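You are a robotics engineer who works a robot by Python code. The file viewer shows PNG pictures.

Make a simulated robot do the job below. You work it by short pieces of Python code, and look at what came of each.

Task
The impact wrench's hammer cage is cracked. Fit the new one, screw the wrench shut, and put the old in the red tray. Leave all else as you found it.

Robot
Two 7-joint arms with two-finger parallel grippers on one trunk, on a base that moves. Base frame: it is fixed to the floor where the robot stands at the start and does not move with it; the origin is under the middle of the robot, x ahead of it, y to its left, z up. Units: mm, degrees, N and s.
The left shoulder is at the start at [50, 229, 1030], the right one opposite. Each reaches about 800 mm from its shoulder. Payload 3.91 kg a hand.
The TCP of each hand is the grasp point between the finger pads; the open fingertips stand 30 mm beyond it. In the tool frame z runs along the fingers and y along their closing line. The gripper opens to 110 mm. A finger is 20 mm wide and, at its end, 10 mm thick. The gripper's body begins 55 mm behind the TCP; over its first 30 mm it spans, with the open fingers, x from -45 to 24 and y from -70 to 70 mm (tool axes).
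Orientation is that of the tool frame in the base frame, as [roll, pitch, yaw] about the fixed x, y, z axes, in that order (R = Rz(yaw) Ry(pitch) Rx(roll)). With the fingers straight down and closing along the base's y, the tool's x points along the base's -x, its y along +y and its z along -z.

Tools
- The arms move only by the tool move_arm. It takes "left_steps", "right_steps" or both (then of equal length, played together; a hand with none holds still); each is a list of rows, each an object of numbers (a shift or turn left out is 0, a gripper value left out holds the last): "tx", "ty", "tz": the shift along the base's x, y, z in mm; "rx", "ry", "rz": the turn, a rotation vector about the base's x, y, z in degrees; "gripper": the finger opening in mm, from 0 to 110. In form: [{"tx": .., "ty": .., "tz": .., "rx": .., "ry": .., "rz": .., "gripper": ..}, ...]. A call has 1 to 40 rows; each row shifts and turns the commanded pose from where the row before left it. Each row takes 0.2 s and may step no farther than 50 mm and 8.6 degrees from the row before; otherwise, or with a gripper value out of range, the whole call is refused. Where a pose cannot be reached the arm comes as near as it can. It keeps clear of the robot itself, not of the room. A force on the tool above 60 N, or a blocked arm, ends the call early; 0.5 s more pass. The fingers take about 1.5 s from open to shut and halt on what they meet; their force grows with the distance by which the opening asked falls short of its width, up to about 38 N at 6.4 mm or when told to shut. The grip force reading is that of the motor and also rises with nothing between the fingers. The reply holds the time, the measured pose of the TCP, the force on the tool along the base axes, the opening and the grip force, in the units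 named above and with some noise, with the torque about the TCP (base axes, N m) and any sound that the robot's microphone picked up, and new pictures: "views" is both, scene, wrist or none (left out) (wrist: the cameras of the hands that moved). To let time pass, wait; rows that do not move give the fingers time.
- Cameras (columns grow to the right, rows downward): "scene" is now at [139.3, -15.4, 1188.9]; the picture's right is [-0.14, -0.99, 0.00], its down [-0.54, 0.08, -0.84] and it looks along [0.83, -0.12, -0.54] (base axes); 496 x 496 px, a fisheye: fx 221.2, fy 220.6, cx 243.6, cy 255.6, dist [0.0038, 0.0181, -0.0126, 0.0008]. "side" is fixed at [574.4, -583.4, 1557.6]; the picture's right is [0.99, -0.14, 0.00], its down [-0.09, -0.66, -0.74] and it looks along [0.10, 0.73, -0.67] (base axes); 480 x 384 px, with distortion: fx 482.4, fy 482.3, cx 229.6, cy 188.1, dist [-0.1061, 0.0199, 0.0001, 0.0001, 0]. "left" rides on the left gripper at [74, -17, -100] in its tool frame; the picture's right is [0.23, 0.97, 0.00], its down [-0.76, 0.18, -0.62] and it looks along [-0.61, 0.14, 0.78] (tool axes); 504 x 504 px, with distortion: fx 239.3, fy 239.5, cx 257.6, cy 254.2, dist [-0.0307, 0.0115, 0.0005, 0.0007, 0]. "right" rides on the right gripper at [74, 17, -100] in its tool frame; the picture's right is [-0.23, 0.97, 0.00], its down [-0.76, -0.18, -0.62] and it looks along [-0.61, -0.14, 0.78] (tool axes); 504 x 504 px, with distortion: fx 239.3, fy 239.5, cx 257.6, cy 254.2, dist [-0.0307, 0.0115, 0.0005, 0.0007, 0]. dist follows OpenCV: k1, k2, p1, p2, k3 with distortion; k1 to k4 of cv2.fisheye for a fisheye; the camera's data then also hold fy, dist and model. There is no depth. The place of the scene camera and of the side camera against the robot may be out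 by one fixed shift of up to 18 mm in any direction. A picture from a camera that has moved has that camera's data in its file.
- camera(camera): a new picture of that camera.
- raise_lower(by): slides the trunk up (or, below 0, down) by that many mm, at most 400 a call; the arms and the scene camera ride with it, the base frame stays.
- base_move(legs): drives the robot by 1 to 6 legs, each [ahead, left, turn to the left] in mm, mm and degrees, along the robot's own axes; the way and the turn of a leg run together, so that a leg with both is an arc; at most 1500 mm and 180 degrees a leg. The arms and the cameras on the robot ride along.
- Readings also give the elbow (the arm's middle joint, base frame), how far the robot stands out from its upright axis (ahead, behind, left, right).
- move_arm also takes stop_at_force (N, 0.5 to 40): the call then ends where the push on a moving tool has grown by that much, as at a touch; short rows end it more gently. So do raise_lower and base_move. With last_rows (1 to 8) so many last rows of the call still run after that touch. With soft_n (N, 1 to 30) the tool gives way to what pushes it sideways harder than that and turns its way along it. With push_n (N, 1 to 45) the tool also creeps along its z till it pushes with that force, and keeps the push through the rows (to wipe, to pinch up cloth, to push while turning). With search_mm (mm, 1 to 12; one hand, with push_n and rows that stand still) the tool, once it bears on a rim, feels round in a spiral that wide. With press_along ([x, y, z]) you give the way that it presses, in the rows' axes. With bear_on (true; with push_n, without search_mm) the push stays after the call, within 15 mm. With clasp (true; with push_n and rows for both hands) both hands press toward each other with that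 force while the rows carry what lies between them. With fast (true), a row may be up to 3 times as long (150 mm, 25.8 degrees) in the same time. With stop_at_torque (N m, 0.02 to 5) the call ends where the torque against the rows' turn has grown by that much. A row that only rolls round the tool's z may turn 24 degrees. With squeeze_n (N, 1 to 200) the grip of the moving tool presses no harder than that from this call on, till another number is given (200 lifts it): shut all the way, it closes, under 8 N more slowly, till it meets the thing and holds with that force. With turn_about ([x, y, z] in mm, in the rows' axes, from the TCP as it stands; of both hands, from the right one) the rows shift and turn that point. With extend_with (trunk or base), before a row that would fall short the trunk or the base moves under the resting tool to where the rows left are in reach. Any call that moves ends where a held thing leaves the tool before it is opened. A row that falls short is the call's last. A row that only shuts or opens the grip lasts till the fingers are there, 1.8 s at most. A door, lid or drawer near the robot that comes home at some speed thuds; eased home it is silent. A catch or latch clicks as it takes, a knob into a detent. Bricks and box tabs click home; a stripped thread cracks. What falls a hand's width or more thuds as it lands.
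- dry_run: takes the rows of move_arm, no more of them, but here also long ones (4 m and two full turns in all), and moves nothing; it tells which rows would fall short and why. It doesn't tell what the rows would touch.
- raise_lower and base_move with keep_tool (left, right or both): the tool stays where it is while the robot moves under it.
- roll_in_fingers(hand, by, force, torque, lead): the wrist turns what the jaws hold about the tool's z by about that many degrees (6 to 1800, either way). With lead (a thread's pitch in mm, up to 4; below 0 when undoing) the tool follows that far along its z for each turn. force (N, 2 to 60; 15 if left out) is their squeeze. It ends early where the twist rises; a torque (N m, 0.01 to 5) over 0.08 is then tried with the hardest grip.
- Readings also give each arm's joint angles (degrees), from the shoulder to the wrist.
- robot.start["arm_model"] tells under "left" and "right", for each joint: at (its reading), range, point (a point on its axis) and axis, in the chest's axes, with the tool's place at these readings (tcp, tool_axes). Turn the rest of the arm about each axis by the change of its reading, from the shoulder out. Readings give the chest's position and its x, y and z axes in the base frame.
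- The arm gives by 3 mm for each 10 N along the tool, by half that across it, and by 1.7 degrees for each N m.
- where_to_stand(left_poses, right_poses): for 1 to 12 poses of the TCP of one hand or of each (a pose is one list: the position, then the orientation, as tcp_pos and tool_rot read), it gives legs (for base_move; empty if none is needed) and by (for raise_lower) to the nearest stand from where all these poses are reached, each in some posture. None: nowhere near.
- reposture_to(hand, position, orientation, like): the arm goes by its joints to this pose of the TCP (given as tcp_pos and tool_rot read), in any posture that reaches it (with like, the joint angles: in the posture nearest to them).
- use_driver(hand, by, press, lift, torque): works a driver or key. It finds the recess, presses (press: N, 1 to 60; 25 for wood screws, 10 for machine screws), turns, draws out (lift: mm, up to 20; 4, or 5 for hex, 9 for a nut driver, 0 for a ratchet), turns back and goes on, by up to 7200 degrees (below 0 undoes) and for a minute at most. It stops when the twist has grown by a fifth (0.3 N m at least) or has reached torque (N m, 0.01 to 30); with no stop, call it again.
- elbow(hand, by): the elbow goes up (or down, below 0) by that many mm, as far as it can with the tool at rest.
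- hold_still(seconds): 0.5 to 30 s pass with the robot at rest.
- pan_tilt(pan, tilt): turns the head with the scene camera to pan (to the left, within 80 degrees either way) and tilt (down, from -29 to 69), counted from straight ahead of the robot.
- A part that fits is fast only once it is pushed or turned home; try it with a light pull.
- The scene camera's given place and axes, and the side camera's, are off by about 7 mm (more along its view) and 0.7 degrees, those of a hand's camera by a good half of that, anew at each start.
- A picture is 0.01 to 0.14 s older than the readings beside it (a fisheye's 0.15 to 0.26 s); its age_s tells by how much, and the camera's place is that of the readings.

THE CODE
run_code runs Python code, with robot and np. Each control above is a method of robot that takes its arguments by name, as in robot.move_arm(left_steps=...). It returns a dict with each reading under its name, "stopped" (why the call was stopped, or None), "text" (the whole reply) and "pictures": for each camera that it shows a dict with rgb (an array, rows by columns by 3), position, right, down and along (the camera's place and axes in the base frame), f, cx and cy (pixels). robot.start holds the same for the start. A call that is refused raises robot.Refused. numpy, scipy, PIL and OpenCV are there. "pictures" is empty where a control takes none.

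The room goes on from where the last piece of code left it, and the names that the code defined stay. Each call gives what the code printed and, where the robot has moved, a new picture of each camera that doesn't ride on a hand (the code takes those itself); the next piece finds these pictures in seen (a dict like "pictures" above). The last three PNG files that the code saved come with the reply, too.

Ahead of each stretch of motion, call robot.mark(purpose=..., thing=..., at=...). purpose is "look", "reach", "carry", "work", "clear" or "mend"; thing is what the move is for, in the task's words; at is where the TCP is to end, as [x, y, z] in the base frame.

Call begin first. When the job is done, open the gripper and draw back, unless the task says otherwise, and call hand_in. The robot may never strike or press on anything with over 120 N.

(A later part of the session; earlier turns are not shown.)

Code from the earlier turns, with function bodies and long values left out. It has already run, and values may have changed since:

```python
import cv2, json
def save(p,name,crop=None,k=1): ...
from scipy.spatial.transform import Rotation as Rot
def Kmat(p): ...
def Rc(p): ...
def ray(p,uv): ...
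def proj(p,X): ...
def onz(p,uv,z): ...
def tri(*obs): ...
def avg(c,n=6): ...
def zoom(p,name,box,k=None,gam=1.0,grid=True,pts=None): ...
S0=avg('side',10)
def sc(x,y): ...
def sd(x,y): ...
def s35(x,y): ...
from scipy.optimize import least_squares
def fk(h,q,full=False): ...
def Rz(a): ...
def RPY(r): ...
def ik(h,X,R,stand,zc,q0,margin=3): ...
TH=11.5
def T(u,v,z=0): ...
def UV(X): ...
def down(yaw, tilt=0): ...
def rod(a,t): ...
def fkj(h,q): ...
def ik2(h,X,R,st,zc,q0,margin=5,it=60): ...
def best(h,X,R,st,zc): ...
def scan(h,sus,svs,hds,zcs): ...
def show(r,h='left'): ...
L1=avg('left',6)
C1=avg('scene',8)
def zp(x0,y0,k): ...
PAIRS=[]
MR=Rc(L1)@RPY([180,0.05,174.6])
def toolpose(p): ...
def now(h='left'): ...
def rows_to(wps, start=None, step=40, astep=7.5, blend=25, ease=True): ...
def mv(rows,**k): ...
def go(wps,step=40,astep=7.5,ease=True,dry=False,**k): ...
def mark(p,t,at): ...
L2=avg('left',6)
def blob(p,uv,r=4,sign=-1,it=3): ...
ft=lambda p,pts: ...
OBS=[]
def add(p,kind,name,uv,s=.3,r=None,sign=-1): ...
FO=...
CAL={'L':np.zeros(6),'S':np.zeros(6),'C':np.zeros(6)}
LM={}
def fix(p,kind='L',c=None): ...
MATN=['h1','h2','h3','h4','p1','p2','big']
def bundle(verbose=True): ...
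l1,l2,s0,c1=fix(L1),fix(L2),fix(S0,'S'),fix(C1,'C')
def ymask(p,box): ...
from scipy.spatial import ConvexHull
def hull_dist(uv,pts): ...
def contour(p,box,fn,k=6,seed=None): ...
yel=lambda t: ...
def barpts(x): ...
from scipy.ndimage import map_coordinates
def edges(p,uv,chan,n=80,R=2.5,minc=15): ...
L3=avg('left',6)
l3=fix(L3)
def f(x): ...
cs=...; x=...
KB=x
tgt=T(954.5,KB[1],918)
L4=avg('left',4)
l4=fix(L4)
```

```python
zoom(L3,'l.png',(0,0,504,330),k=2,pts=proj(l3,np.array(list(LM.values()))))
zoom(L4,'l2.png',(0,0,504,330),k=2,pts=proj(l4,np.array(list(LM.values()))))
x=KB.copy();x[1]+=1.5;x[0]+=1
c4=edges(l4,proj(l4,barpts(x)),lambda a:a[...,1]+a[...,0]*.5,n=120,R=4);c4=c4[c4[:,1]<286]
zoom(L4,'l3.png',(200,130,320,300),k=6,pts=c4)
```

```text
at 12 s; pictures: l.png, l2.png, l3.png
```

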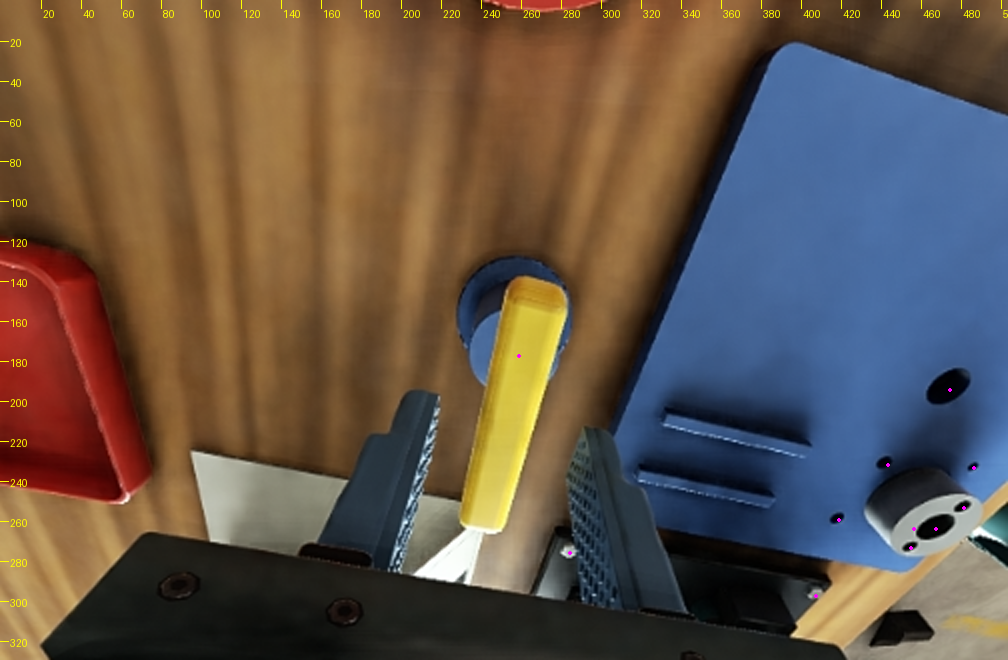

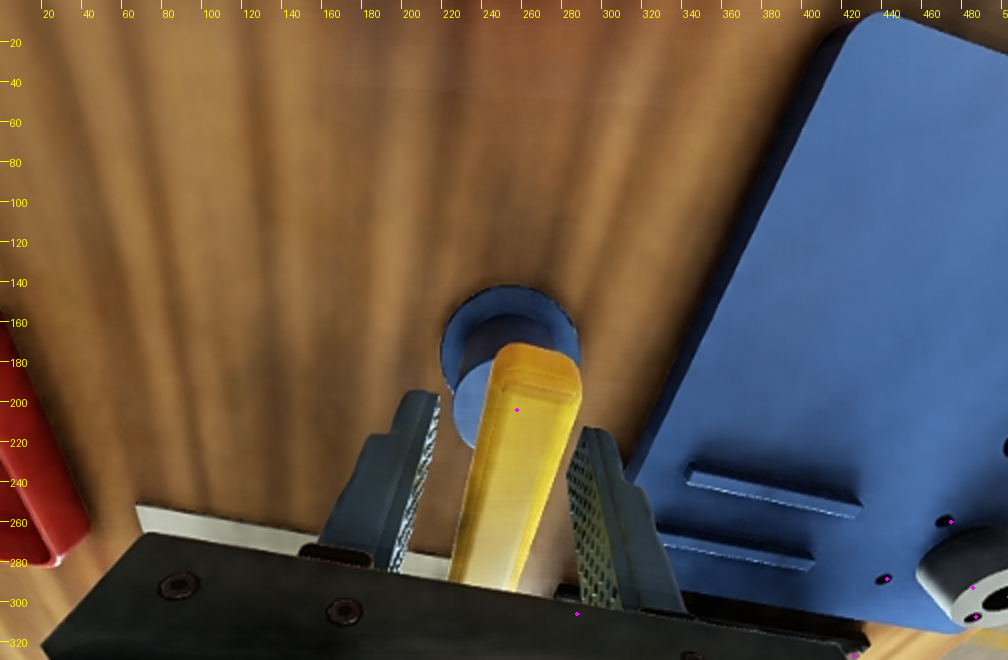

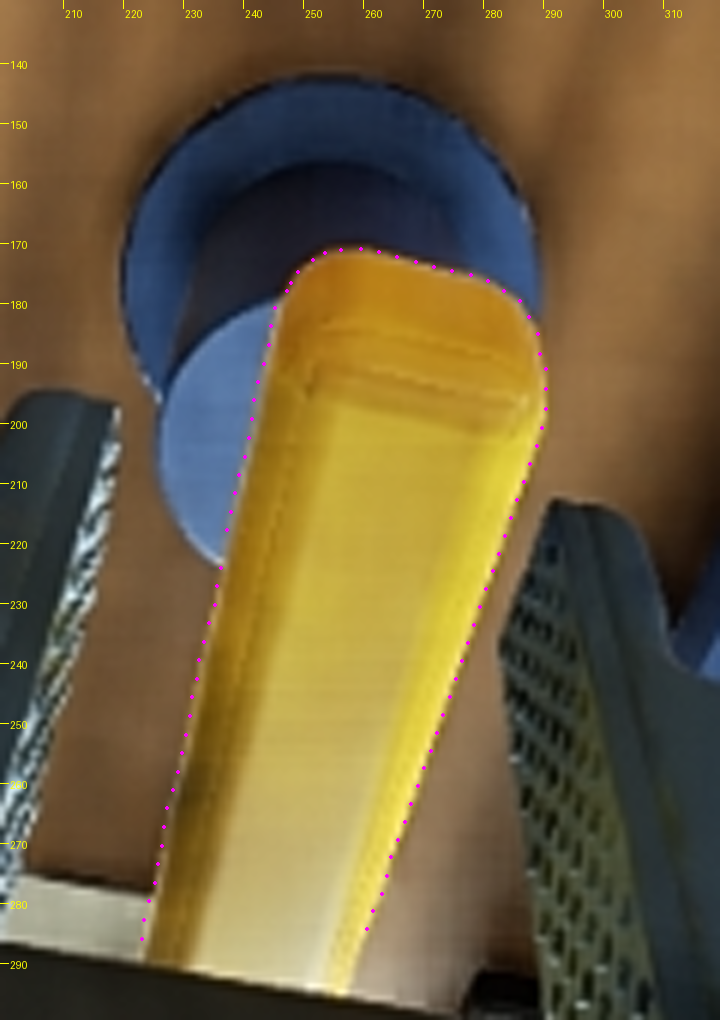

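```python
for n,uv,r in [('big',(473.5,192.5),13),('p2',(441,231),5),('p1',(418.5,259),4.8)]: add(L3,'L',n,uv,r=r)
add(L3,'L','h2',(485.5,233),.4,r=3.2);add(L3,'L','bFR',(283.7,275),.5,r=5,sign=1);add(L3,'L','bNR',(406.5,295.5),.7,r=4.5,sign=1)
for n,uv,r in [('p2',(472,260),6),('p1',(441.5,289.5),5.5)]: add(L4,'L',n,uv,r=r)
for w,sx,sy,uv in [(22,1,-1,zp(200,130,6)(120,404)),(22,1,1,zp(200,130,6)(549,500)),(22,-1,1,zp(200,130,6)(498,640))]: FO.append((w,sx,sy,uv))
BC=[(P_,k,c,w) for (P_,k),(p,c),w in zip([(L1,'L'),(S0,'S'),(C1,'C'),(L2,'L'),(L3,'L')],cs,(1,.5,.5,1,1))]+[(L4,'L',c4,1)]
def bundle(verbose=True,ps=.3,extra=None,ex0=()):
    names=sorted({o[2] for o in OBS});names=[n for n in names if sum(o[2]==n for o in OBS)>1]
    X0=[LM[n] if n in LM else tri(*[(fix(o[0],o[1]),o[3]) for o in OBS if o[2]==n])[0] for n in names]
    pics={}
    for o in OBS:
        if o[2] in names: pics.setdefault(id(o[0]),[o[0],o[1],[],[],[]]);g=pics[id(o[0])];g[2].append(names.index(o[2]));g[3].append(o[3]);g[4].append(o[4])
    keys=list(pics);pics=list(pics.values());nl=len(names);npic=len(pics)
    tp,R=toolpose(L1)
    def f(x,det=False):
        c={'L':x[:6],'S':x[6:12],'C':x[12:18]};X=x[21:21+3*nl].reshape(-1,3);off=x[21+3*nl:21+3*nl+3*npic].reshape(-1,3);ex=x[21+3*nl+3*npic:];res=[];dd=[];cams={}
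        for (p,k,ii,uv,s),o in zip(pics,off):
            q=fix(p,k,c[k]);q['position']=q['position']+o;cams[id(p)]=q
            d=proj(q,X[ii])-np.array(uv);res.append((d/np.array(s)[:,None]).ravel())
            if det: dd.append((k,o.round(2).tolist(),{names[i]:v.round(1).tolist() for i,v in zip(ii,d)}))
        pts=np.array([[sx*x[18],sy*(w+x[20]),x[19]] for w,sx,sy,uv in FO])
        d=proj(fix(L1,'L',c['L']),tp+pts@R.T)-np.array([o[3] for o in FO]);res.append(d.ravel()/.6);dd.append(('F',d.round(1).tolist()))
        res+=[c['L']/[3,3,3,.4,.4,.4],c['S']/[10,10,14,.7,.7,.7],c['C']/[10,10,14,.7,.7,.7],[(x[18]-10)/1,(x[19]-30)/1,x[20]/.4],off.ravel()/ps]
        z=X[[names.index(n) for n in MATN],2];res.append((z-z.mean())/.05)
        if extra: res.append(extra(ex,cams))
        return dd if det else np.concatenate(res)
    s=least_squares(f,np.r_[CAL['L'],CAL['S'],CAL['C'],10,30,0,np.ravel(X0),np.zeros(3*npic),ex0],loss='soft_l1',f_scale=2,max_nfev=25)
    x=s.x;CAL.update(L=x[:6],S=x[6:12],C=x[12:18]);LM.update(dict(zip(names,x[21:21+3*nl].reshape(-1,3))))
    sg=np.sqrt(np.diag(np.linalg.pinv(s.jac.T@s.jac)))
    print('cost',round(s.cost,1),CAL,'finger',x[18:21],'sigL',sg[:6])
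    for i,n in enumerate(names):print(' ',n,LM[n],UV(LM[n])[:2],sg[21+3*i:24+3*i])
    if verbose:
        for d in f(x,True):print(d)
    return x[21+3*nl+3*npic:]
def exbar(e,cams): 
    B=barpts(e);return np.concatenate([hull_dist(proj(cams[id(p)],B),c[::2])*w/.8 for p,k,c,w in BC]+[[e[4]/2,(e[9]-4.5)/.7]])
KB=bundle(extra=exbar,ex0=KB);print(KB)
```

```text
cost 50.4 {'L': array([ 2.5 ,  0.73, -4.25,  0.21, -0.  ,  0.3 ]), 'S': array([ 4.35,  0.91,  3.7 ,  0.06, -0.12,  0.78]), 'C': array([-6.16, -1.62,  0.84,  0.3 ,  0.12, -0.09])} finger [ 9.26 30.35  0.46] sigL [0.31 0.68 1.2  0.11 0.09 0.14]
  anviltop [736.2   39.73 991.24] [ 729.34 -107.84] [1.48 4.15 4.48]
  bFR [894.62  15.21 833.87] [ 879.69 -163.45] [0.69 0.97 1.82]
  bNL [677.55  88.66 835.68] [681.62 -48.2 ] [1.05 3.29 4.26]
  bNR [702.78 -28.05 835.01] [ 683.08 -167.6 ] [0.83 0.89 1.75]
  big [ 770.77 -181.78  834.94] [ 719.06 -331.79] [0.57 0.49 1.36]
  h1 [ 698.2  -106.01  834.95] [ 663.05 -243.08] [0.72 0.76 1.36]
  h2 [ 709.28 -154.95  834.96] [ 664.15 -293.25] [0.62 0.57 1.36]
  h3 [ 719.51 -203.61  834.95] [ 664.47 -342.97] [0.65 0.59 1.36]
  h4 [ 730.45 -252.51  834.95] [ 665.44 -393.07] [0.7  0.68 1.36]
  nc [ 724.13 -120.43  862.68] [ 685.59 -262.38] [0.6  0.58 1.49]
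  ncL [ 723.81 -103.11  862.69] [ 688.72 -245.34] [0.6  0.6  1.51]
  ncR [ 724.7  -137.72  863.01] [ 682.69 -279.44] [0.6  0.57 1.47]
  p1 [751.02 -89.28 834.94] [ 718.14 -237.22] [0.55 0.47 1.36]
  p2 [ 758.38 -132.95  834.96] [ 716.65 -281.48] [0.55 0.47 1.36]
  sFR [769.2   15.78 920.22] [ 756.9  -137.89] [ 2.96  8.18 10.87]
  sNL [703.4   60.17 916.94] [701.28 -81.28] [1.29 4.19 5.07]
  sNR [715.84   5.17 918.89] [ 702.5  -137.65] [1.32 3.28 4.64]
  shaftbase [ 994.19 -107.96  870.04] [ 952.71 -304.  ] [3.72 2.67 5.09]
('L', [0.02, 0.07, 0.09], {'h4': [-0.1, -0.1], 'h3': [-0.1, -0.0], 'h2': [-0.0, 0.0], 'big': [-0.1, 0.2], 'p2': [0.4, -0.2], 'p1': [-0.0, 0.2], 'nc': [0.0, 0.0], 'ncR': [0.0, -0.0], 'ncL': [0.2, -0.0], 'h1': [0.1, 0.1], 'bNR': [0.3, -0.2], 'bFR': [0.6, 0.1], 'bNL': [-0.0, 0.0], 'anviltop': [-0.7, -0.3], 'sNR': [0.1, 0.1], 'sNL': [-0.1, -0.0], 'sFR': [0.0, -0.0], 'shaftbase': [-0.2, 0.7]})
('L', [0.33, 0.09, -0.28], {'h3': [-0.0, -0.0], 'h2': [-0.1, -0.1], 'big': [-0.0, -0.1], 'p2': [-0.1, -0.2], 'p1': [-0.0, -0.1], 'nc': [0.0, 0.1], 'ncR': [0.0, -0.0], 'ncL': [0.1, -0.1], 'bNR': [0.7, 0.3], 'bFR': [-0.2, 0.1]})
('S', [0.0, 0.0, -0.0], {'h1': [-0.0, 0.1], 'h2': [0.1, 0.0], 'h3': [-0.1, -0.1], 'h4': [0.0, 0.1], 'p2': [-0.2, -0.2], 'big': [0.1, -0.1], 'nc': [0.1, 0.3], 'ncL': [0.2, 0.3], 'ncR': [0.2, 0.1], 'bNL': [-0.0, -0.0], 'bNR': [0.0, 0.0], 'bFR': [0.2, 0.1], 'anviltop': [-0.2, -0.3], 'sNR': [-0.1, -0.2], 'sNL': [-0.2, 0.4], 'sFR': [0.0, 0.0], 'shaftbase': [-0.3, 0.1]})
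('C', [-0.0, 0.01, 0.0], {'h2': [0.1, 1.1], 'h3': [0.0, -0.0], 'h4': [-0.1, -0.3], 'big': [-0.0, -0.1], 'nc': [-0.1, -0.0], 'ncL': [0.1, -0.2], 'ncR': [-0.3, 0.1], 'bNL': [0.0, 0.0], 'bNR': [0.4, -0.3], 'bFR': [0.1, 0.1], 'anviltop': [-1.0, -0.7], 'sNR': [0.3, 0.3], 'sNL': [-0.4, -0.6], 'shaftbase': [-0.1, 0.4]})
('L', [-0.18, 0.46, 0.5], {'big': [0.3, 0.3], 'p2': [0.1, -0.0], 'p1': [0.2, 0.1], 'h2': [-0.2, 0.1], 'bFR': [0.2, -0.1], 'bNR': [-0.6, -0.4]})
('L', [-0.15, -1.13, -0.24], {'p2': [-0.1, -0.6], 'p1': [0.1, 0.2]})
('F', [[-0.4, 0.1], [-0.3, -0.3], [-0.4, 0.2], [0.3, 0.1], [0.5, -0.0], [0.2, -1.1], [-0.0, 0.2], [0.3, 0.5], [-0.1, -0.1], [-0.3, 0.2]])
[ 956.52 -302.57  930.76   -0.03   -0.21    0.88   87.46   18.18   19.07
    5.42]
at 12 s; pictures: none, as the robot has not moved
```

```python
def tf(p,k='L'):
    # corrected camera expressed in the tool frame
    X,R=toolpose(p);q=fix(p,k);q['position']=(q['position']-X)@R
    for n in('right','down','along'):q[n]=q[n]@R
    return q
def barpts_t(x):  # in tool frame: centre, rot, fixed size
    B=barpts(np.r_[0,0,0,0,0,0,KB[6:]])@Rz(TH)@Rz(90)
    return B@Rot.from_euler('xyz',x[3:6],degrees=True).as_matrix().T+x[:3]
def barhand(P_,x0,z0=-12.7):
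    q=tf(P_);x=np.array(x0,float)
    for R_ in (4,2):
        c=edges(q,proj(q,barpts_t(x)),lambda a:a[...,1]+a[...,0]*.5,n=140,R=R_);c=c[c[:,1]<284]
        s=least_squares(lambda x:np.r_[hull_dist(proj(q,barpts_t(x)),c),(x[2]-z0)/.3,x[3]/1,x[4]/.3],x,loss='soft_l1',f_scale=.3);x=s.x
    return x,np.abs(s.fun).mean()
print(barhand(L4,[-1.4,-1.8,-12.7,0,0,0]))
d=T(0,1.4,0)
r=mv([dict(tx=d[0],ty=d[1],gripper=28),dict(gripper=28)])
L5=avg('left',4);print(barhand(L5,[0,-1.8,-12.7,0,0,0]))
for P_ in(L4,L5):print(blob(P_,(472,260),6),blob(P_,(441.5,289.5),5.5))
```

```text
(array([ -1.47,  -1.78, -12.72,   1.41,   0.01,  -0.07]), np.float64(0.25531073721614034))
stop: None | t 12.7 | pos [995.3, -105.9, 917.3] uv [ 954.2 -302.2  917.3] rot [179.9, 0.0, -77.7] F [-0.4, -0.3, -0.2] Tq [-0.02, 0.01, -0.02] w 28.1 gf 0.1 q [91.3, 19.9, -104.7, 45.4, -79.0, 80.9, -47.8]
  > left joints allow a turn about the tool's z of: [120.0, -220.0]
   cam-derived [ 995.33 -104.78  918.93] [ 954.46 -301.11  918.93] [-179.91    0.04  -77.77]
(array([  0.53,  -1.89, -12.71,   0.18,  -0.  ,  -0.04]), np.float64(0.27044493785297224))
[473.03 261.75] [441.31 289.21]
[474.01 259.9 ] [441.98 287.95]
at 13 s; pictures: scene, side
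```

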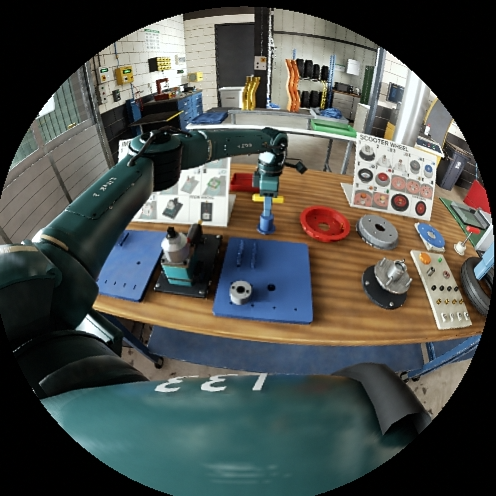

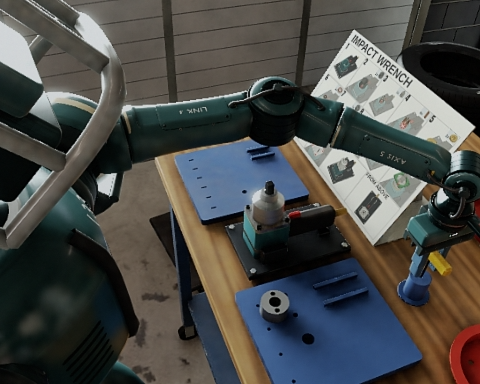

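```python
r=mv([dict(gripper=0)],squeeze_n=200)
L6=avg('left',4);print(barhand(L6,[0,0,-12.7,0,0,0]))
KEYPOSE=toolpose(L6)
mark('carry','hex key',T(954.4,-302,990))
r=mv([dict(tz=8),dict(tz=18),dict(tz=23),dict(tz=23)])
L7=avg('left',4);print(barhand(L7,[0,0,-12.7,0,0,0]))
S7=avg('side',8);C7=avg('scene',8)
X,R=toolpose(L7);ax=np.array([X+R@[0,0,z] for z in range(40,101,10)])
zoom(S7,'sd.png',(390,180,480,312),k=8,pts=proj(fix(S7,'S'),ax))
zoom(C7,'sc.png',(243,160,293,240),k=13,pts=proj(fix(C7,'C'),ax))
zoom(L7,'l.png',(150,100,350,330),k=4)
```

```text
stop: None | t 13.3 | pos [995.2, -105.9, 917.2] uv [ 954.1 -302.2  917.2] rot [179.9, 0.0, -77.7] F [-1.0, 0.3, 0.0] Tq [-0.03, 0.0, 0.0] w 17.1 gf 37.8 q [91.3, 19.9, -104.7, 45.4, -79.0, 80.9, -47.8]
  > left joints allow a turn about the tool's z of: [120.0, -220.0]
   cam-derived [ 995.32 -104.69  918.73] [ 954.47 -301.02  918.73] [-179.92    0.04  -77.78]
(array([  0.52,   0.29, -12.68,   0.07,   0.04,  -0.29]), np.float64(0.4023233351311095))
stop: None | t 14.6 | pos [995.2, -105.5, 988.7] uv [ 954.2 -301.8  988.7] rot [179.9, 0.0, -77.6] F [0.4, -0.2, 0.7] Tq [0.04, -0.02, 0.0] w 17.1 gf 38.3 q [98.5, 20.1, -104.9, 45.8, -75.9, 87.2, -47.9]
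  > left joints allow a turn about the tool's z of: [120.0, -220.0]
   cam-derived [ 996.02 -104.4   989.38] [ 955.21 -300.88  989.38] [179.98   0.06 -77.76]
(array([  0.57,   0.23, -12.69,   0.19,   0.03,  -0.16]), np.float64(0.32402570113461365))
at 15 s; pictures: scene, side, sd.png, sc.png, l.png
```

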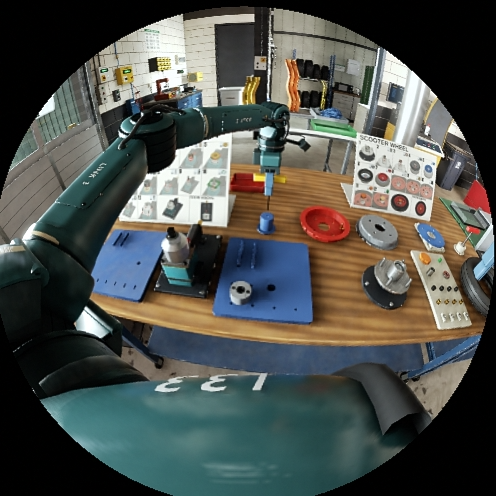

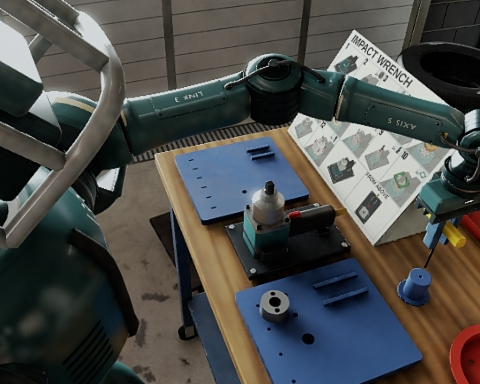

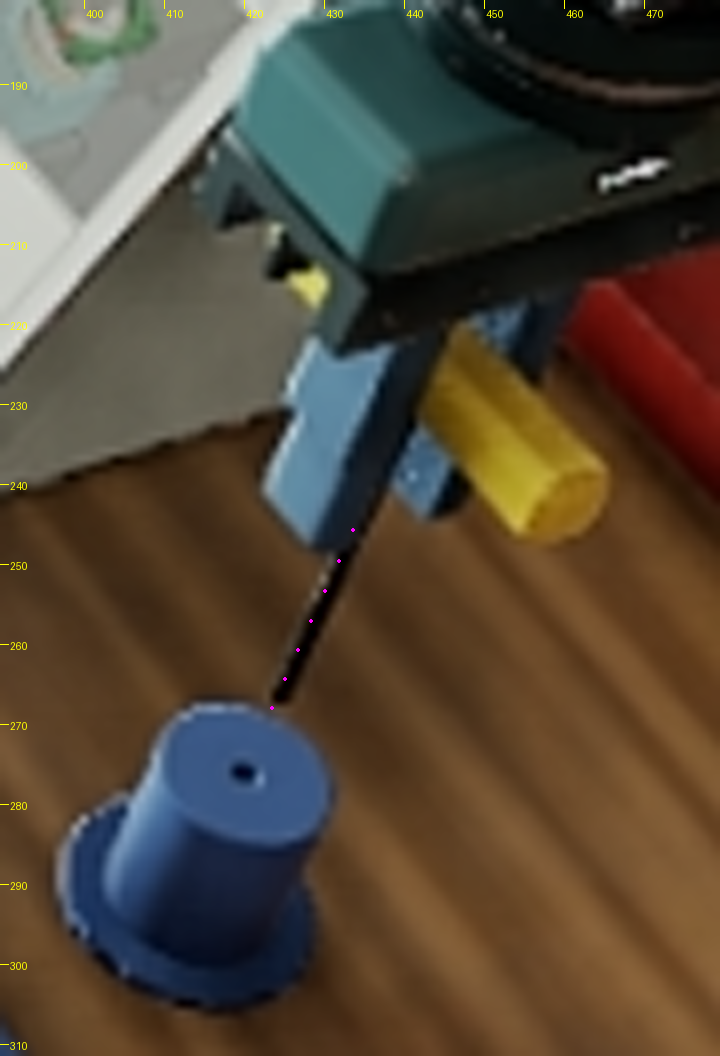

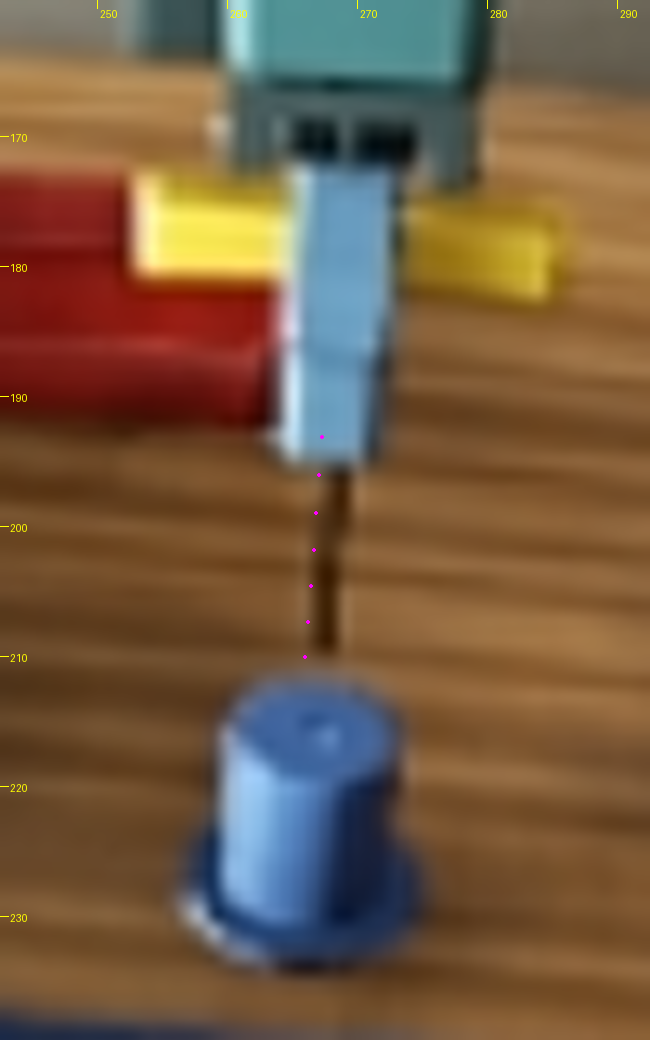

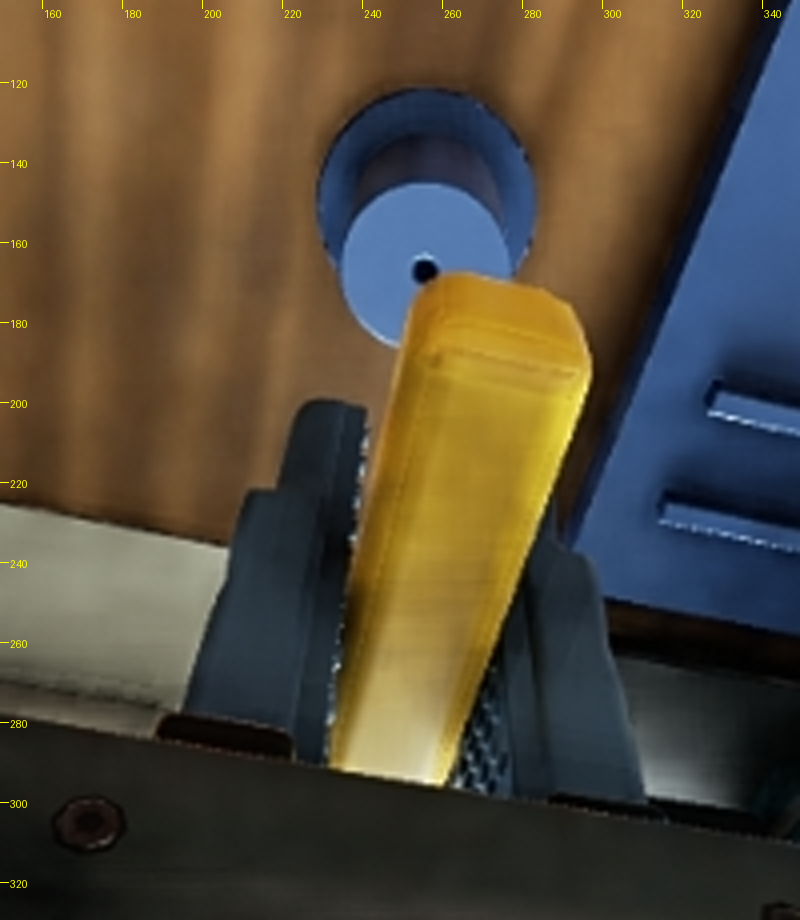

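```python
add(L7,'L','bore',(255.7,167),.4,r=5);add(S7,'S','bore',zp(390,180,8)(243,772),.4)
print(UV(onz(fix(L7),OBS[-2][3],870)))
tgt=T(757,-138,1047)
mark('carry','hex key',tgt)
r=go([(T(880,-235,1047),None,None),(tgt,down(TH+90),None)],step=42)
L8=avg('left',6);l8=fix(L8)
zoom(L8,'l.png',(0,0,504,330),k=2,pts=proj(l8,np.array(list(LM.values()))))
zoom(L8,'l2.png',(215,120,385,280),k=6)
```

```text
[ 954.44 -302.79  870.  ]
stop: None | t 16.6 | pos [765.9, 16.1, 1047.7] uv [ 753.7 -136.9 1047.7] rot [179.9, -0.1, -78.1] F [-0.6, -0.5, -1.2] Tq [0.01, 0.02, -0.01] w 17.1 gf 37.6 q [116.5, 69.4, -103.6, 115.9, -76.7, 96.0, -26.6]
  > left joints allow a turn about the tool's z of: [140.0, -200.0]
   cam-derived [ 766.49   16.09 1049.55] [ 754.31 -137.05 1049.55] [179.9   -0.21 -78.27]
at 17 s; pictures: scene, side, l.png, l2.png
```

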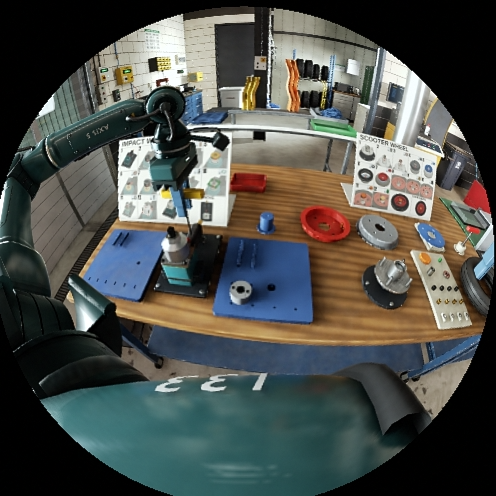

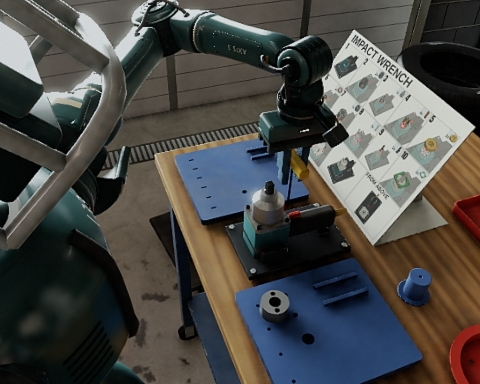

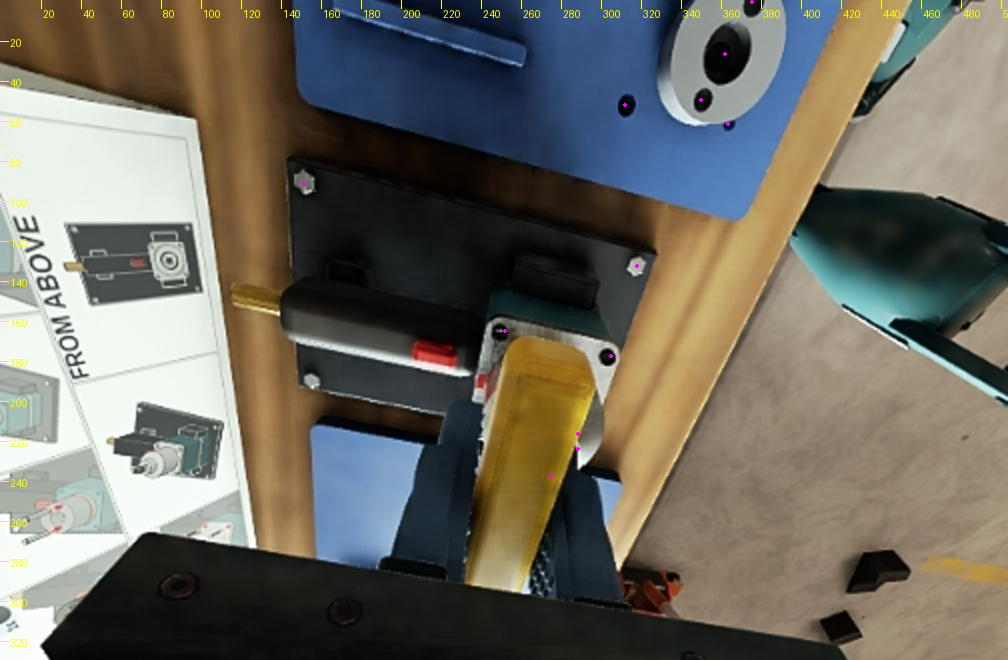

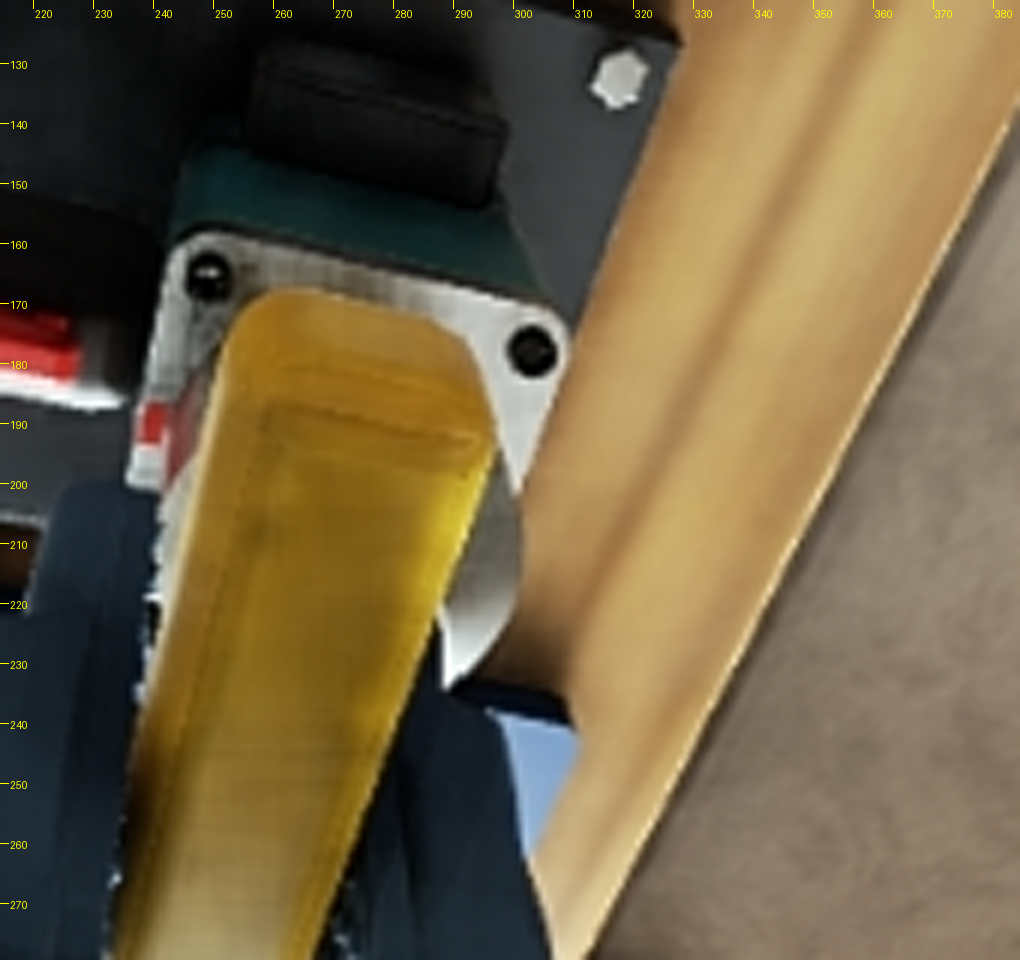

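```python
OBS[:]=[o for o in OBS if o[2] not in('sNR','sNL','sFR')]
e=zp(215,120,6);a=zp(350,70,7)
add(L8,'L','sFR',e(209,276),.25);add(L8,'L','sNR',e(532,352),.25,r=5.5)
add(L8,'L','bNR',e(620,80),.4,r=6.5,sign=1);add(L8,'L','bFR',(151.5,90.5),.4,r=7.5,sign=1);add(L8,'L','bFL',(155.5,190),.4,r=6,sign=1)
for n,uv,r in [('p1',(312.5,52),7),('nc',(363,27),17),('ncL',(351,49.5),7.5)]: add(L8,'L',n,uv,r=r)
add(L1,'L','sNR',a(508,351),.3,r=4.5);add(L1,'L','sNL',a(798,326),.3,r=4.7);add(L1,'L','sFR',a(419,635),.35)
add(S0,'S','sNR',sd(311,402),.4);add(S0,'S','sNL',sd(231,259),.3,r=2.8);add(S0,'S','sFR',sd(504,350),.3,r=2.8)
add(C1,'C','sNR',zp(110,125,5)(373,686),.5);add(C1,'C','sNL',zp(110,125,5)(264,682),.6)
KB=bundle(extra=exbar,ex0=KB,ps=.6);print(KB)
S8=avg('side',8);C8=avg('scene',8)
X,R=toolpose(L8);ax=np.array([X+R@[0,0,z] for z in range(40,131,10)])
zoom(S8,'sd.png',(240,150,330,240),k=11,pts=proj(fix(S8,'S'),ax),gam=.8)
zoom(C8,'sc.png',(150,185,215,275),k=11,pts=proj(fix(C8,'C'),ax),gam=.8)
```

```text
cost 47.9 {'L': array([ 2.41,  0.84, -3.99,  0.16, -0.03,  0.33]), 'S': array([ 4.7 ,  0.64,  2.89,  0.09, -0.09,  0.76]), 'C': array([-6.26, -1.12,  0.23,  0.28,  0.11, -0.05])} finger [ 9.23 30.34  0.41] sigL [0.35 0.67 1.16 0.1  0.1  0.11]
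  anviltop [736.12  40.26 990.71] [ 729.37 -107.31] [1.45 4.04 4.34]
  bFL [868.88 132.94 832.02] [877.94 -42.95] [2.25 5.25 8.52]
  bFR [894.51  14.68 834.02] [ 879.48 -163.95] [0.57 0.64 1.58]
  bNL [677.18  88.91 835.25] [681.32 -47.88] [0.98 3.15 4.06]
  bNR [702.77 -27.63 834.23] [ 683.15 -167.18] [0.68 0.63 1.69]
  big [ 770.63 -181.87  834.6 ] [ 718.9  -331.86] [0.54 0.49 1.37]
  bore [ 995.28 -105.56  867.35] [ 954.26 -301.87] [0.67 1.03 2.46]
  h1 [ 697.98 -106.04  834.6 ] [ 662.83 -243.06] [0.67 0.72 1.37]
  h2 [ 709.1  -155.06  834.61] [ 663.96 -293.32] [0.58 0.53 1.37]
  h3 [ 719.38 -203.74  834.6 ] [ 664.32 -343.07] [0.6  0.56 1.37]
  h4 [ 730.35 -252.7   834.6 ] [ 665.3  -393.24] [0.65 0.66 1.37]
  nc [ 723.98 -120.42  862.22] [ 685.43 -262.34] [0.51 0.5  1.44]
  ncL [ 723.6  -103.3   862.52] [ 688.48 -245.49] [0.52 0.5  1.46]
  ncR [ 724.56 -137.77  862.62] [ 682.54 -279.46] [0.57 0.56 1.48]
  p1 [750.79 -89.41 834.6 ] [ 717.89 -237.3 ] [0.48 0.46 1.37]
  p2 [ 758.22 -133.05  834.61] [ 716.47 -281.55] [0.52 0.48 1.37]
  sFR [770.87  19.51 913.64] [ 759.29 -134.56] [0.52 0.72 1.74]
  sNL [704.    62.67 912.9 ] [702.36 -78.94] [0.7  2.33 3.05]
  sNR [716.38   7.23 914.73] [ 703.44 -135.74] [0.58 0.64 1.54]
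  shaftbase [ 994.41 -107.82  869.51] [ 952.95 -303.91] [3.71 2.7  5.07]
('L', [0.02, 0.01, 0.48], {'h4': [-0.1, -0.2], 'h3': [-0.1, -0.0], 'h2': [-0.0, 0.0], 'big': [-0.1, 0.2], 'p2': [0.4, -0.2], 'p1': [-0.1, 0.2], 'nc': [0.0, -0.0], 'ncR': [-0.0, -0.0], 'ncL': [0.1, -0.0], 'h1': [0.1, 0.1], 'bNR': [0.3, 0.0], 'bFL': [0.2, -0.1], 'bFR': [0.3, 0.2], 'bNL': [-0.1, 0.0], 'anviltop': [-0.7, -0.3], 'shaftbase': [-0.3, 0.7], 'sNR': [0.4, 0.0], 'sNL': [-0.1, -0.0], 'sFR': [-0.1, 0.1]})
('L', [0.22, 0.15, -0.36], {'h3': [-0.0, -0.0], 'h2': [-0.1, -0.1], 'big': [-0.0, -0.0], 'p2': [-0.1, -0.2], 'p1': [0.0, -0.1], 'nc': [-0.1, 0.1], 'ncR': [0.0, 0.0], 'ncL': [0.2, -0.0], 'bNR': [0.3, 0.4], 'bFR': [-0.1, 0.0]})
('S', [-0.0, 0.04, 0.01], {'h1': [-0.0, 0.1], 'h2': [0.1, 0.0], 'h3': [-0.1, -0.1], 'h4': [0.0, 0.1], 'p2': [-0.2, -0.2], 'big': [0.0, -0.1], 'nc': [0.1, 0.3], 'ncL': [0.2, 0.3], 'ncR': [0.2, 0.1], 'bNL': [-0.1, -0.0], 'bNR': [0.1, -0.0], 'bFR': [0.3, 0.1], 'anviltop': [-0.3, -0.3], 'shaftbase': [-0.3, 0.0], 'sNR': [0.0, -0.1], 'sNL': [-0.1, -0.0], 'sFR': [0.1, 0.1]})
('C', [-0.0, 0.02, 0.0], {'h2': [0.1, 1.0], 'h3': [0.0, -0.1], 'h4': [-0.1, -0.4], 'big': [-0.0, -0.1], 'nc': [-0.1, -0.0], 'ncL': [0.2, -0.3], 'ncR': [-0.3, 0.0], 'bNL': [0.0, 0.0], 'bNR': [0.3, -0.3], 'bFR': [0.3, 0.1], 'anviltop': [-1.0, -0.7], 'shaftbase': [-0.1, 0.4], 'sNR': [0.1, 0.5], 'sNL': [-0.6, -0.5]})
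('L', [-0.31, 0.51, 0.6], {'big': [0.2, 0.2], 'p2': [0.1, -0.1], 'p1': [0.2, 0.0], 'h2': [-0.3, 0.1], 'bFR': [0.3, -0.1], 'bNR': [-1.1, -0.5]})
('L', [-0.28, -1.23, -0.35], {'p2': [-0.1, -0.5], 'p1': [0.1, 0.4]})
('L', [-0.02, 0.04, 0.01], {'bore': [0.0, 0.0]})
('S', [0.02, -0.04, -0.01], {'bore': [0.0, 0.0]})
('L', [0.36, 0.17, -0.32], {'sFR': [0.0, 0.1], 'sNR': [-0.0, -0.2], 'bNR': [0.3, -0.0], 'bFR': [-0.1, 0.1], 'bFL': [-0.0, -0.0], 'p1': [-0.1, 0.0], 'nc': [0.0, -0.0], 'ncL': [-0.1, 0.0]})
('F', [[-0.4, 0.0], [-0.3, -0.4], [-0.4, 0.3], [0.3, 0.2], [0.6, -0.0], [0.2, -1.1], [-0.0, 0.2], [0.4, 0.5], [-0.1, -0.1], [-0.3, 0.2]])
[ 956.41 -302.52  930.69    0.05   -0.08    0.92   87.4    18.15   19.16
    5.41]
at 17 s; pictures: sd.png, sc.png
```

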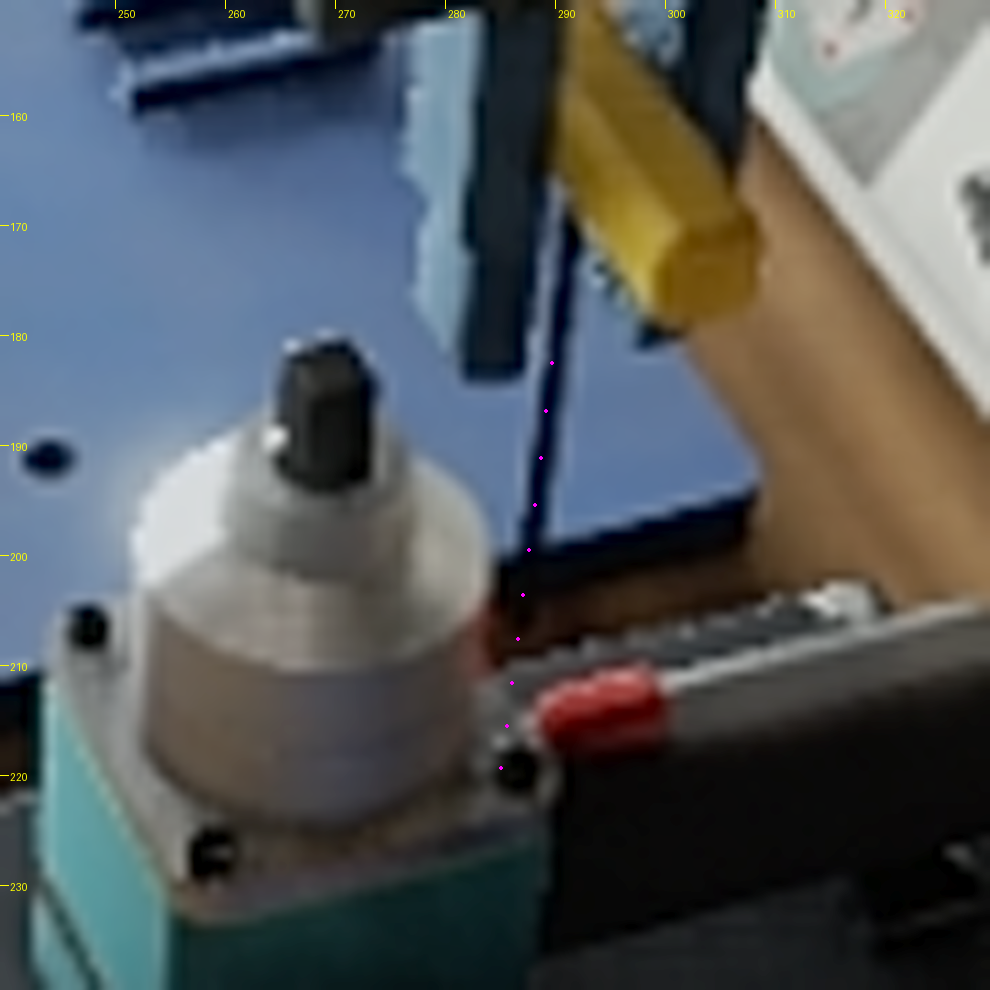

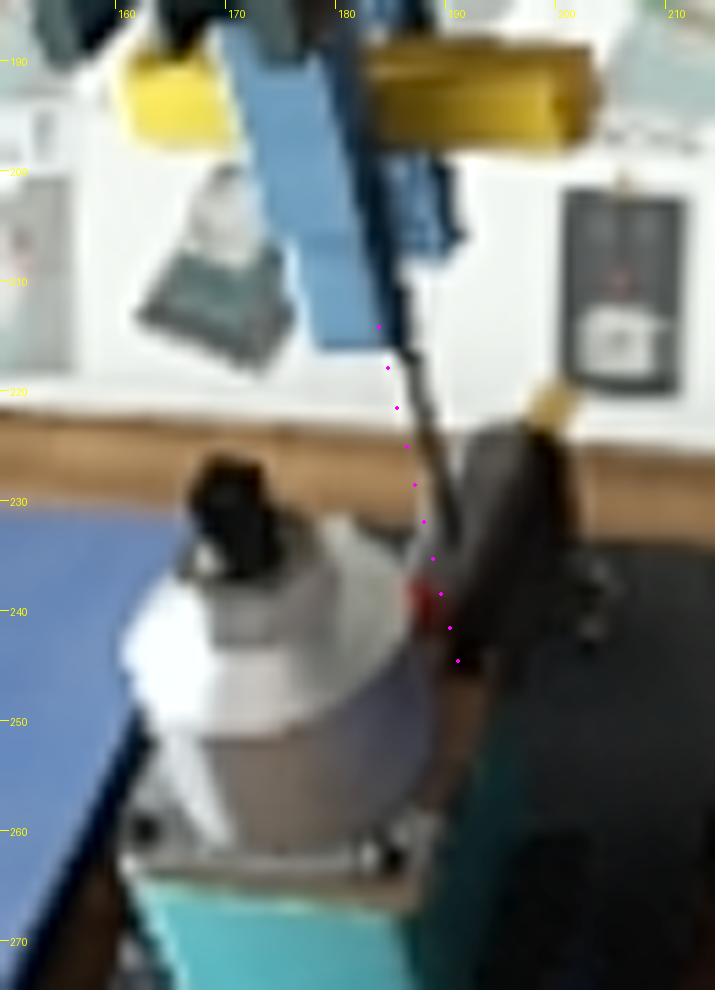

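```python
RAD={'L':None}
def register(P_,kind,spec,sp=1.0,sr=.15,verbose=True):
    q=fix(P_,kind);ob=[]
    for n,r,sign in spec:
        uv=proj(q,LM[n]);ob.append((LM[n],blob(P_,uv,r,sign)))
    X=np.array([o[0] for o in ob]);uv=np.array([o[1] for o in ob])
    def cam(x): 
        z=dict(q);z['position']=q['position']+x[:3];z['right'],z['down'],z['along']=Rc(q)@cv2.Rodrigues(np.radians(x[3:]))[0].T;return z
    s=least_squares(lambda x:np.r_[(proj(cam(x),X)-uv).ravel()/.25,x[:3]/sp,x[3:]/sr],np.zeros(6),loss='soft_l1')
    if verbose: print('reg',kind,s.x,'before',(proj(q,X)-uv).mean(0),'after',np.abs(proj(cam(s.x),X)-uv).max())
    return cam(s.x)
CS=[('h3',2.6,-1),('h4',2.6,-1),('big',5.5,-1),('nc',5.5,-1),('bNL',3.2,1),('bNR',3.2,1),('sNR',2.4,-1)]
SS=[('h2',2.8,-1),('h3',2.8,-1),('h4',2.8,-1),('big',7.5,-1),('p2',3.5,-1),('bNL',4,1),('bNR',4,1),('bFR',4,1),('sNL',2.8,-1)]
c8=register(C8,'C',CS);s8=register(S8,'S',SS)
def ridge(P_,q,X,R,zs,w=4):
    g=P_['rgb'].astype(float).sum(2);out=[]
    for z in zs:
        u,v=proj(q,X+R@[0,0,z]);ts=np.arange(-w,w,.1);pr=map_coordinates(g,[v+0*ts,u+ts],order=3);j=pr.argmin()
        m=np.clip((np.minimum(pr[max(j-20,0)],pr[min(j+20,len(pr)-1)])+pr[j])/2-pr,0,None)*(np.abs(ts-ts[j])<2);out.append([u+(m*ts).sum()/max(m.sum(),1e-9),v])
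    return np.array(out)
X,R=toolpose(L8);X=X+[.36,.17,-.32]
rs=ridge(S8,s8,X,R,range(30,76,5));rc=ridge(C8,c8,X,R,range(50,86,5))
print(rs-proj(s8,np.array([X+R@[0,0,z] for z in range(30,76,5)])));print(rc-proj(c8,np.array([X+R@[0,0,z] for z in range(50,86,5)])))
fp=np.array([[x,y,z] for x in(-10,10) for y in(-19,-9,9,19) for z in(30,)]+[[x,y,-12.7+z] for x in(-43.2,44.2) for y in(-9,9) for z in(-9,9)])
zoom(C8,'sc.png',(150,185,215,275),k=11,pts=proj(c8,X+fp@R.T),gam=.8)
zoom(S8,'sd.png',(260,150,320,215),k=14,pts=proj(s8,X+fp@R.T),gam=.8)
```

```text
reg C [-0.23  0.52  0.12  0.12  0.01 -0.1 ] before [-0.37 -0.15] after 0.9688094085668979
reg S [-0.2  -0.07  0.04  0.01 -0.02  0.01] before [-0.02 -0.07] after 0.31103281561217955
[[-0.01  0.  ]
 [-3.7   0.  ]
 [-3.45  0.  ]
 [-0.04  0.  ]
 [-0.03  0.  ]
 [ 0.1   0.  ]
 [-0.03  0.  ]
 [-0.11  0.  ]
 [ 0.07  0.  ]
 [-0.14  0.  ]]
[[2.11 0.  ]
 [1.88 0.  ]
 [2.11 0.  ]
 [1.87 0.  ]
 [1.94 0.  ]
 [2.2  0.  ]
 [2.31 0.  ]
 [2.37 0.  ]]
at 17 s; pictures: sc.png, sd.png
```

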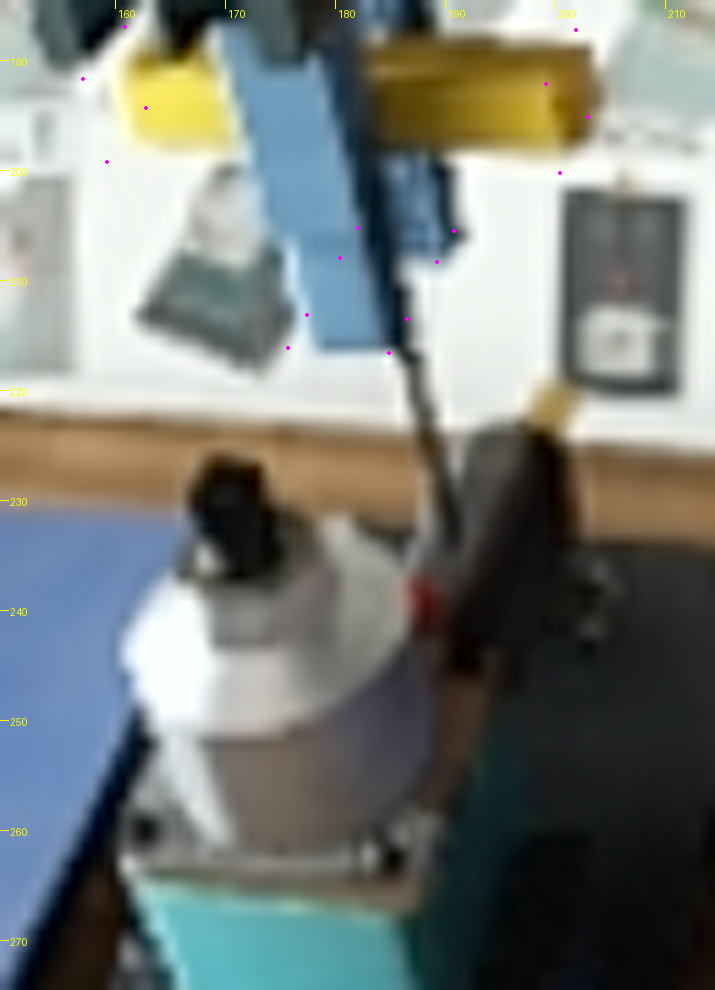

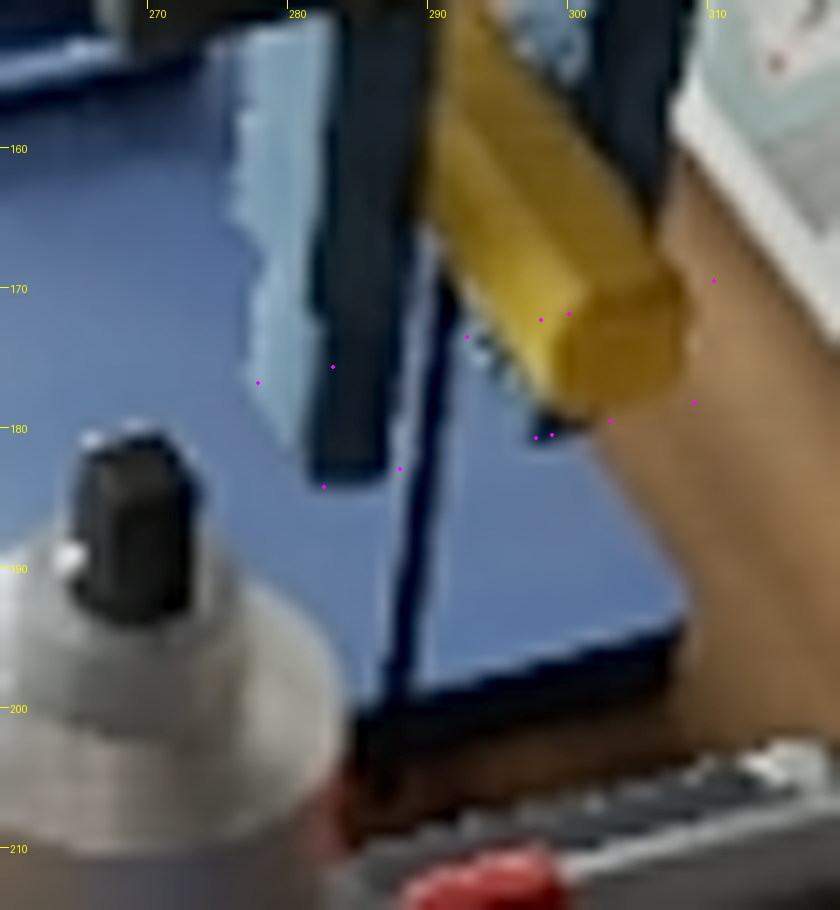

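```python
TIP=np.array([.9,-.4,97.5])
X,R=toolpose(L8);X=X+[.36,.17,-.32]
Rt=down(TH+90);tgt=LM['sFR']+[0,0,2+6]-Rt@TIP
mark('work','screw',tgt)
r=mv(rows_to([(tgt,Rt,None)],start=(X,R),step=20))
S9=avg('side',8);C9=avg('scene',8)
zoom(S9,'sd.png',(255,180,315,240),k=14,gam=.6)
zoom(C9,'sc.png',(165,210,210,270),k=14,gam=.6)
```

```text
stop: None | t 17.8 | pos [769.4, 20.6, 1016.0] uv [ 758.1 -133.2 1016. ] rot [179.9, -0.1, -78.1] F [0.1, -0.5, -0.4] Tq [-0.03, -0.03, 0.01] w 17.1 gf 38.1 q [114.6, 70.2, -107.7, 116.2, -80.1, 91.2, -27.8]
  > left joints allow a turn about the tool's z of: [140.0, -200.0]
   cam-derived [ 770.2    20.65 1016.82] [ 758.86 -133.32 1016.82] [179.88  -0.24 -78.3 ]
at 18 s; pictures: scene, side, sd.png, sc.png
```

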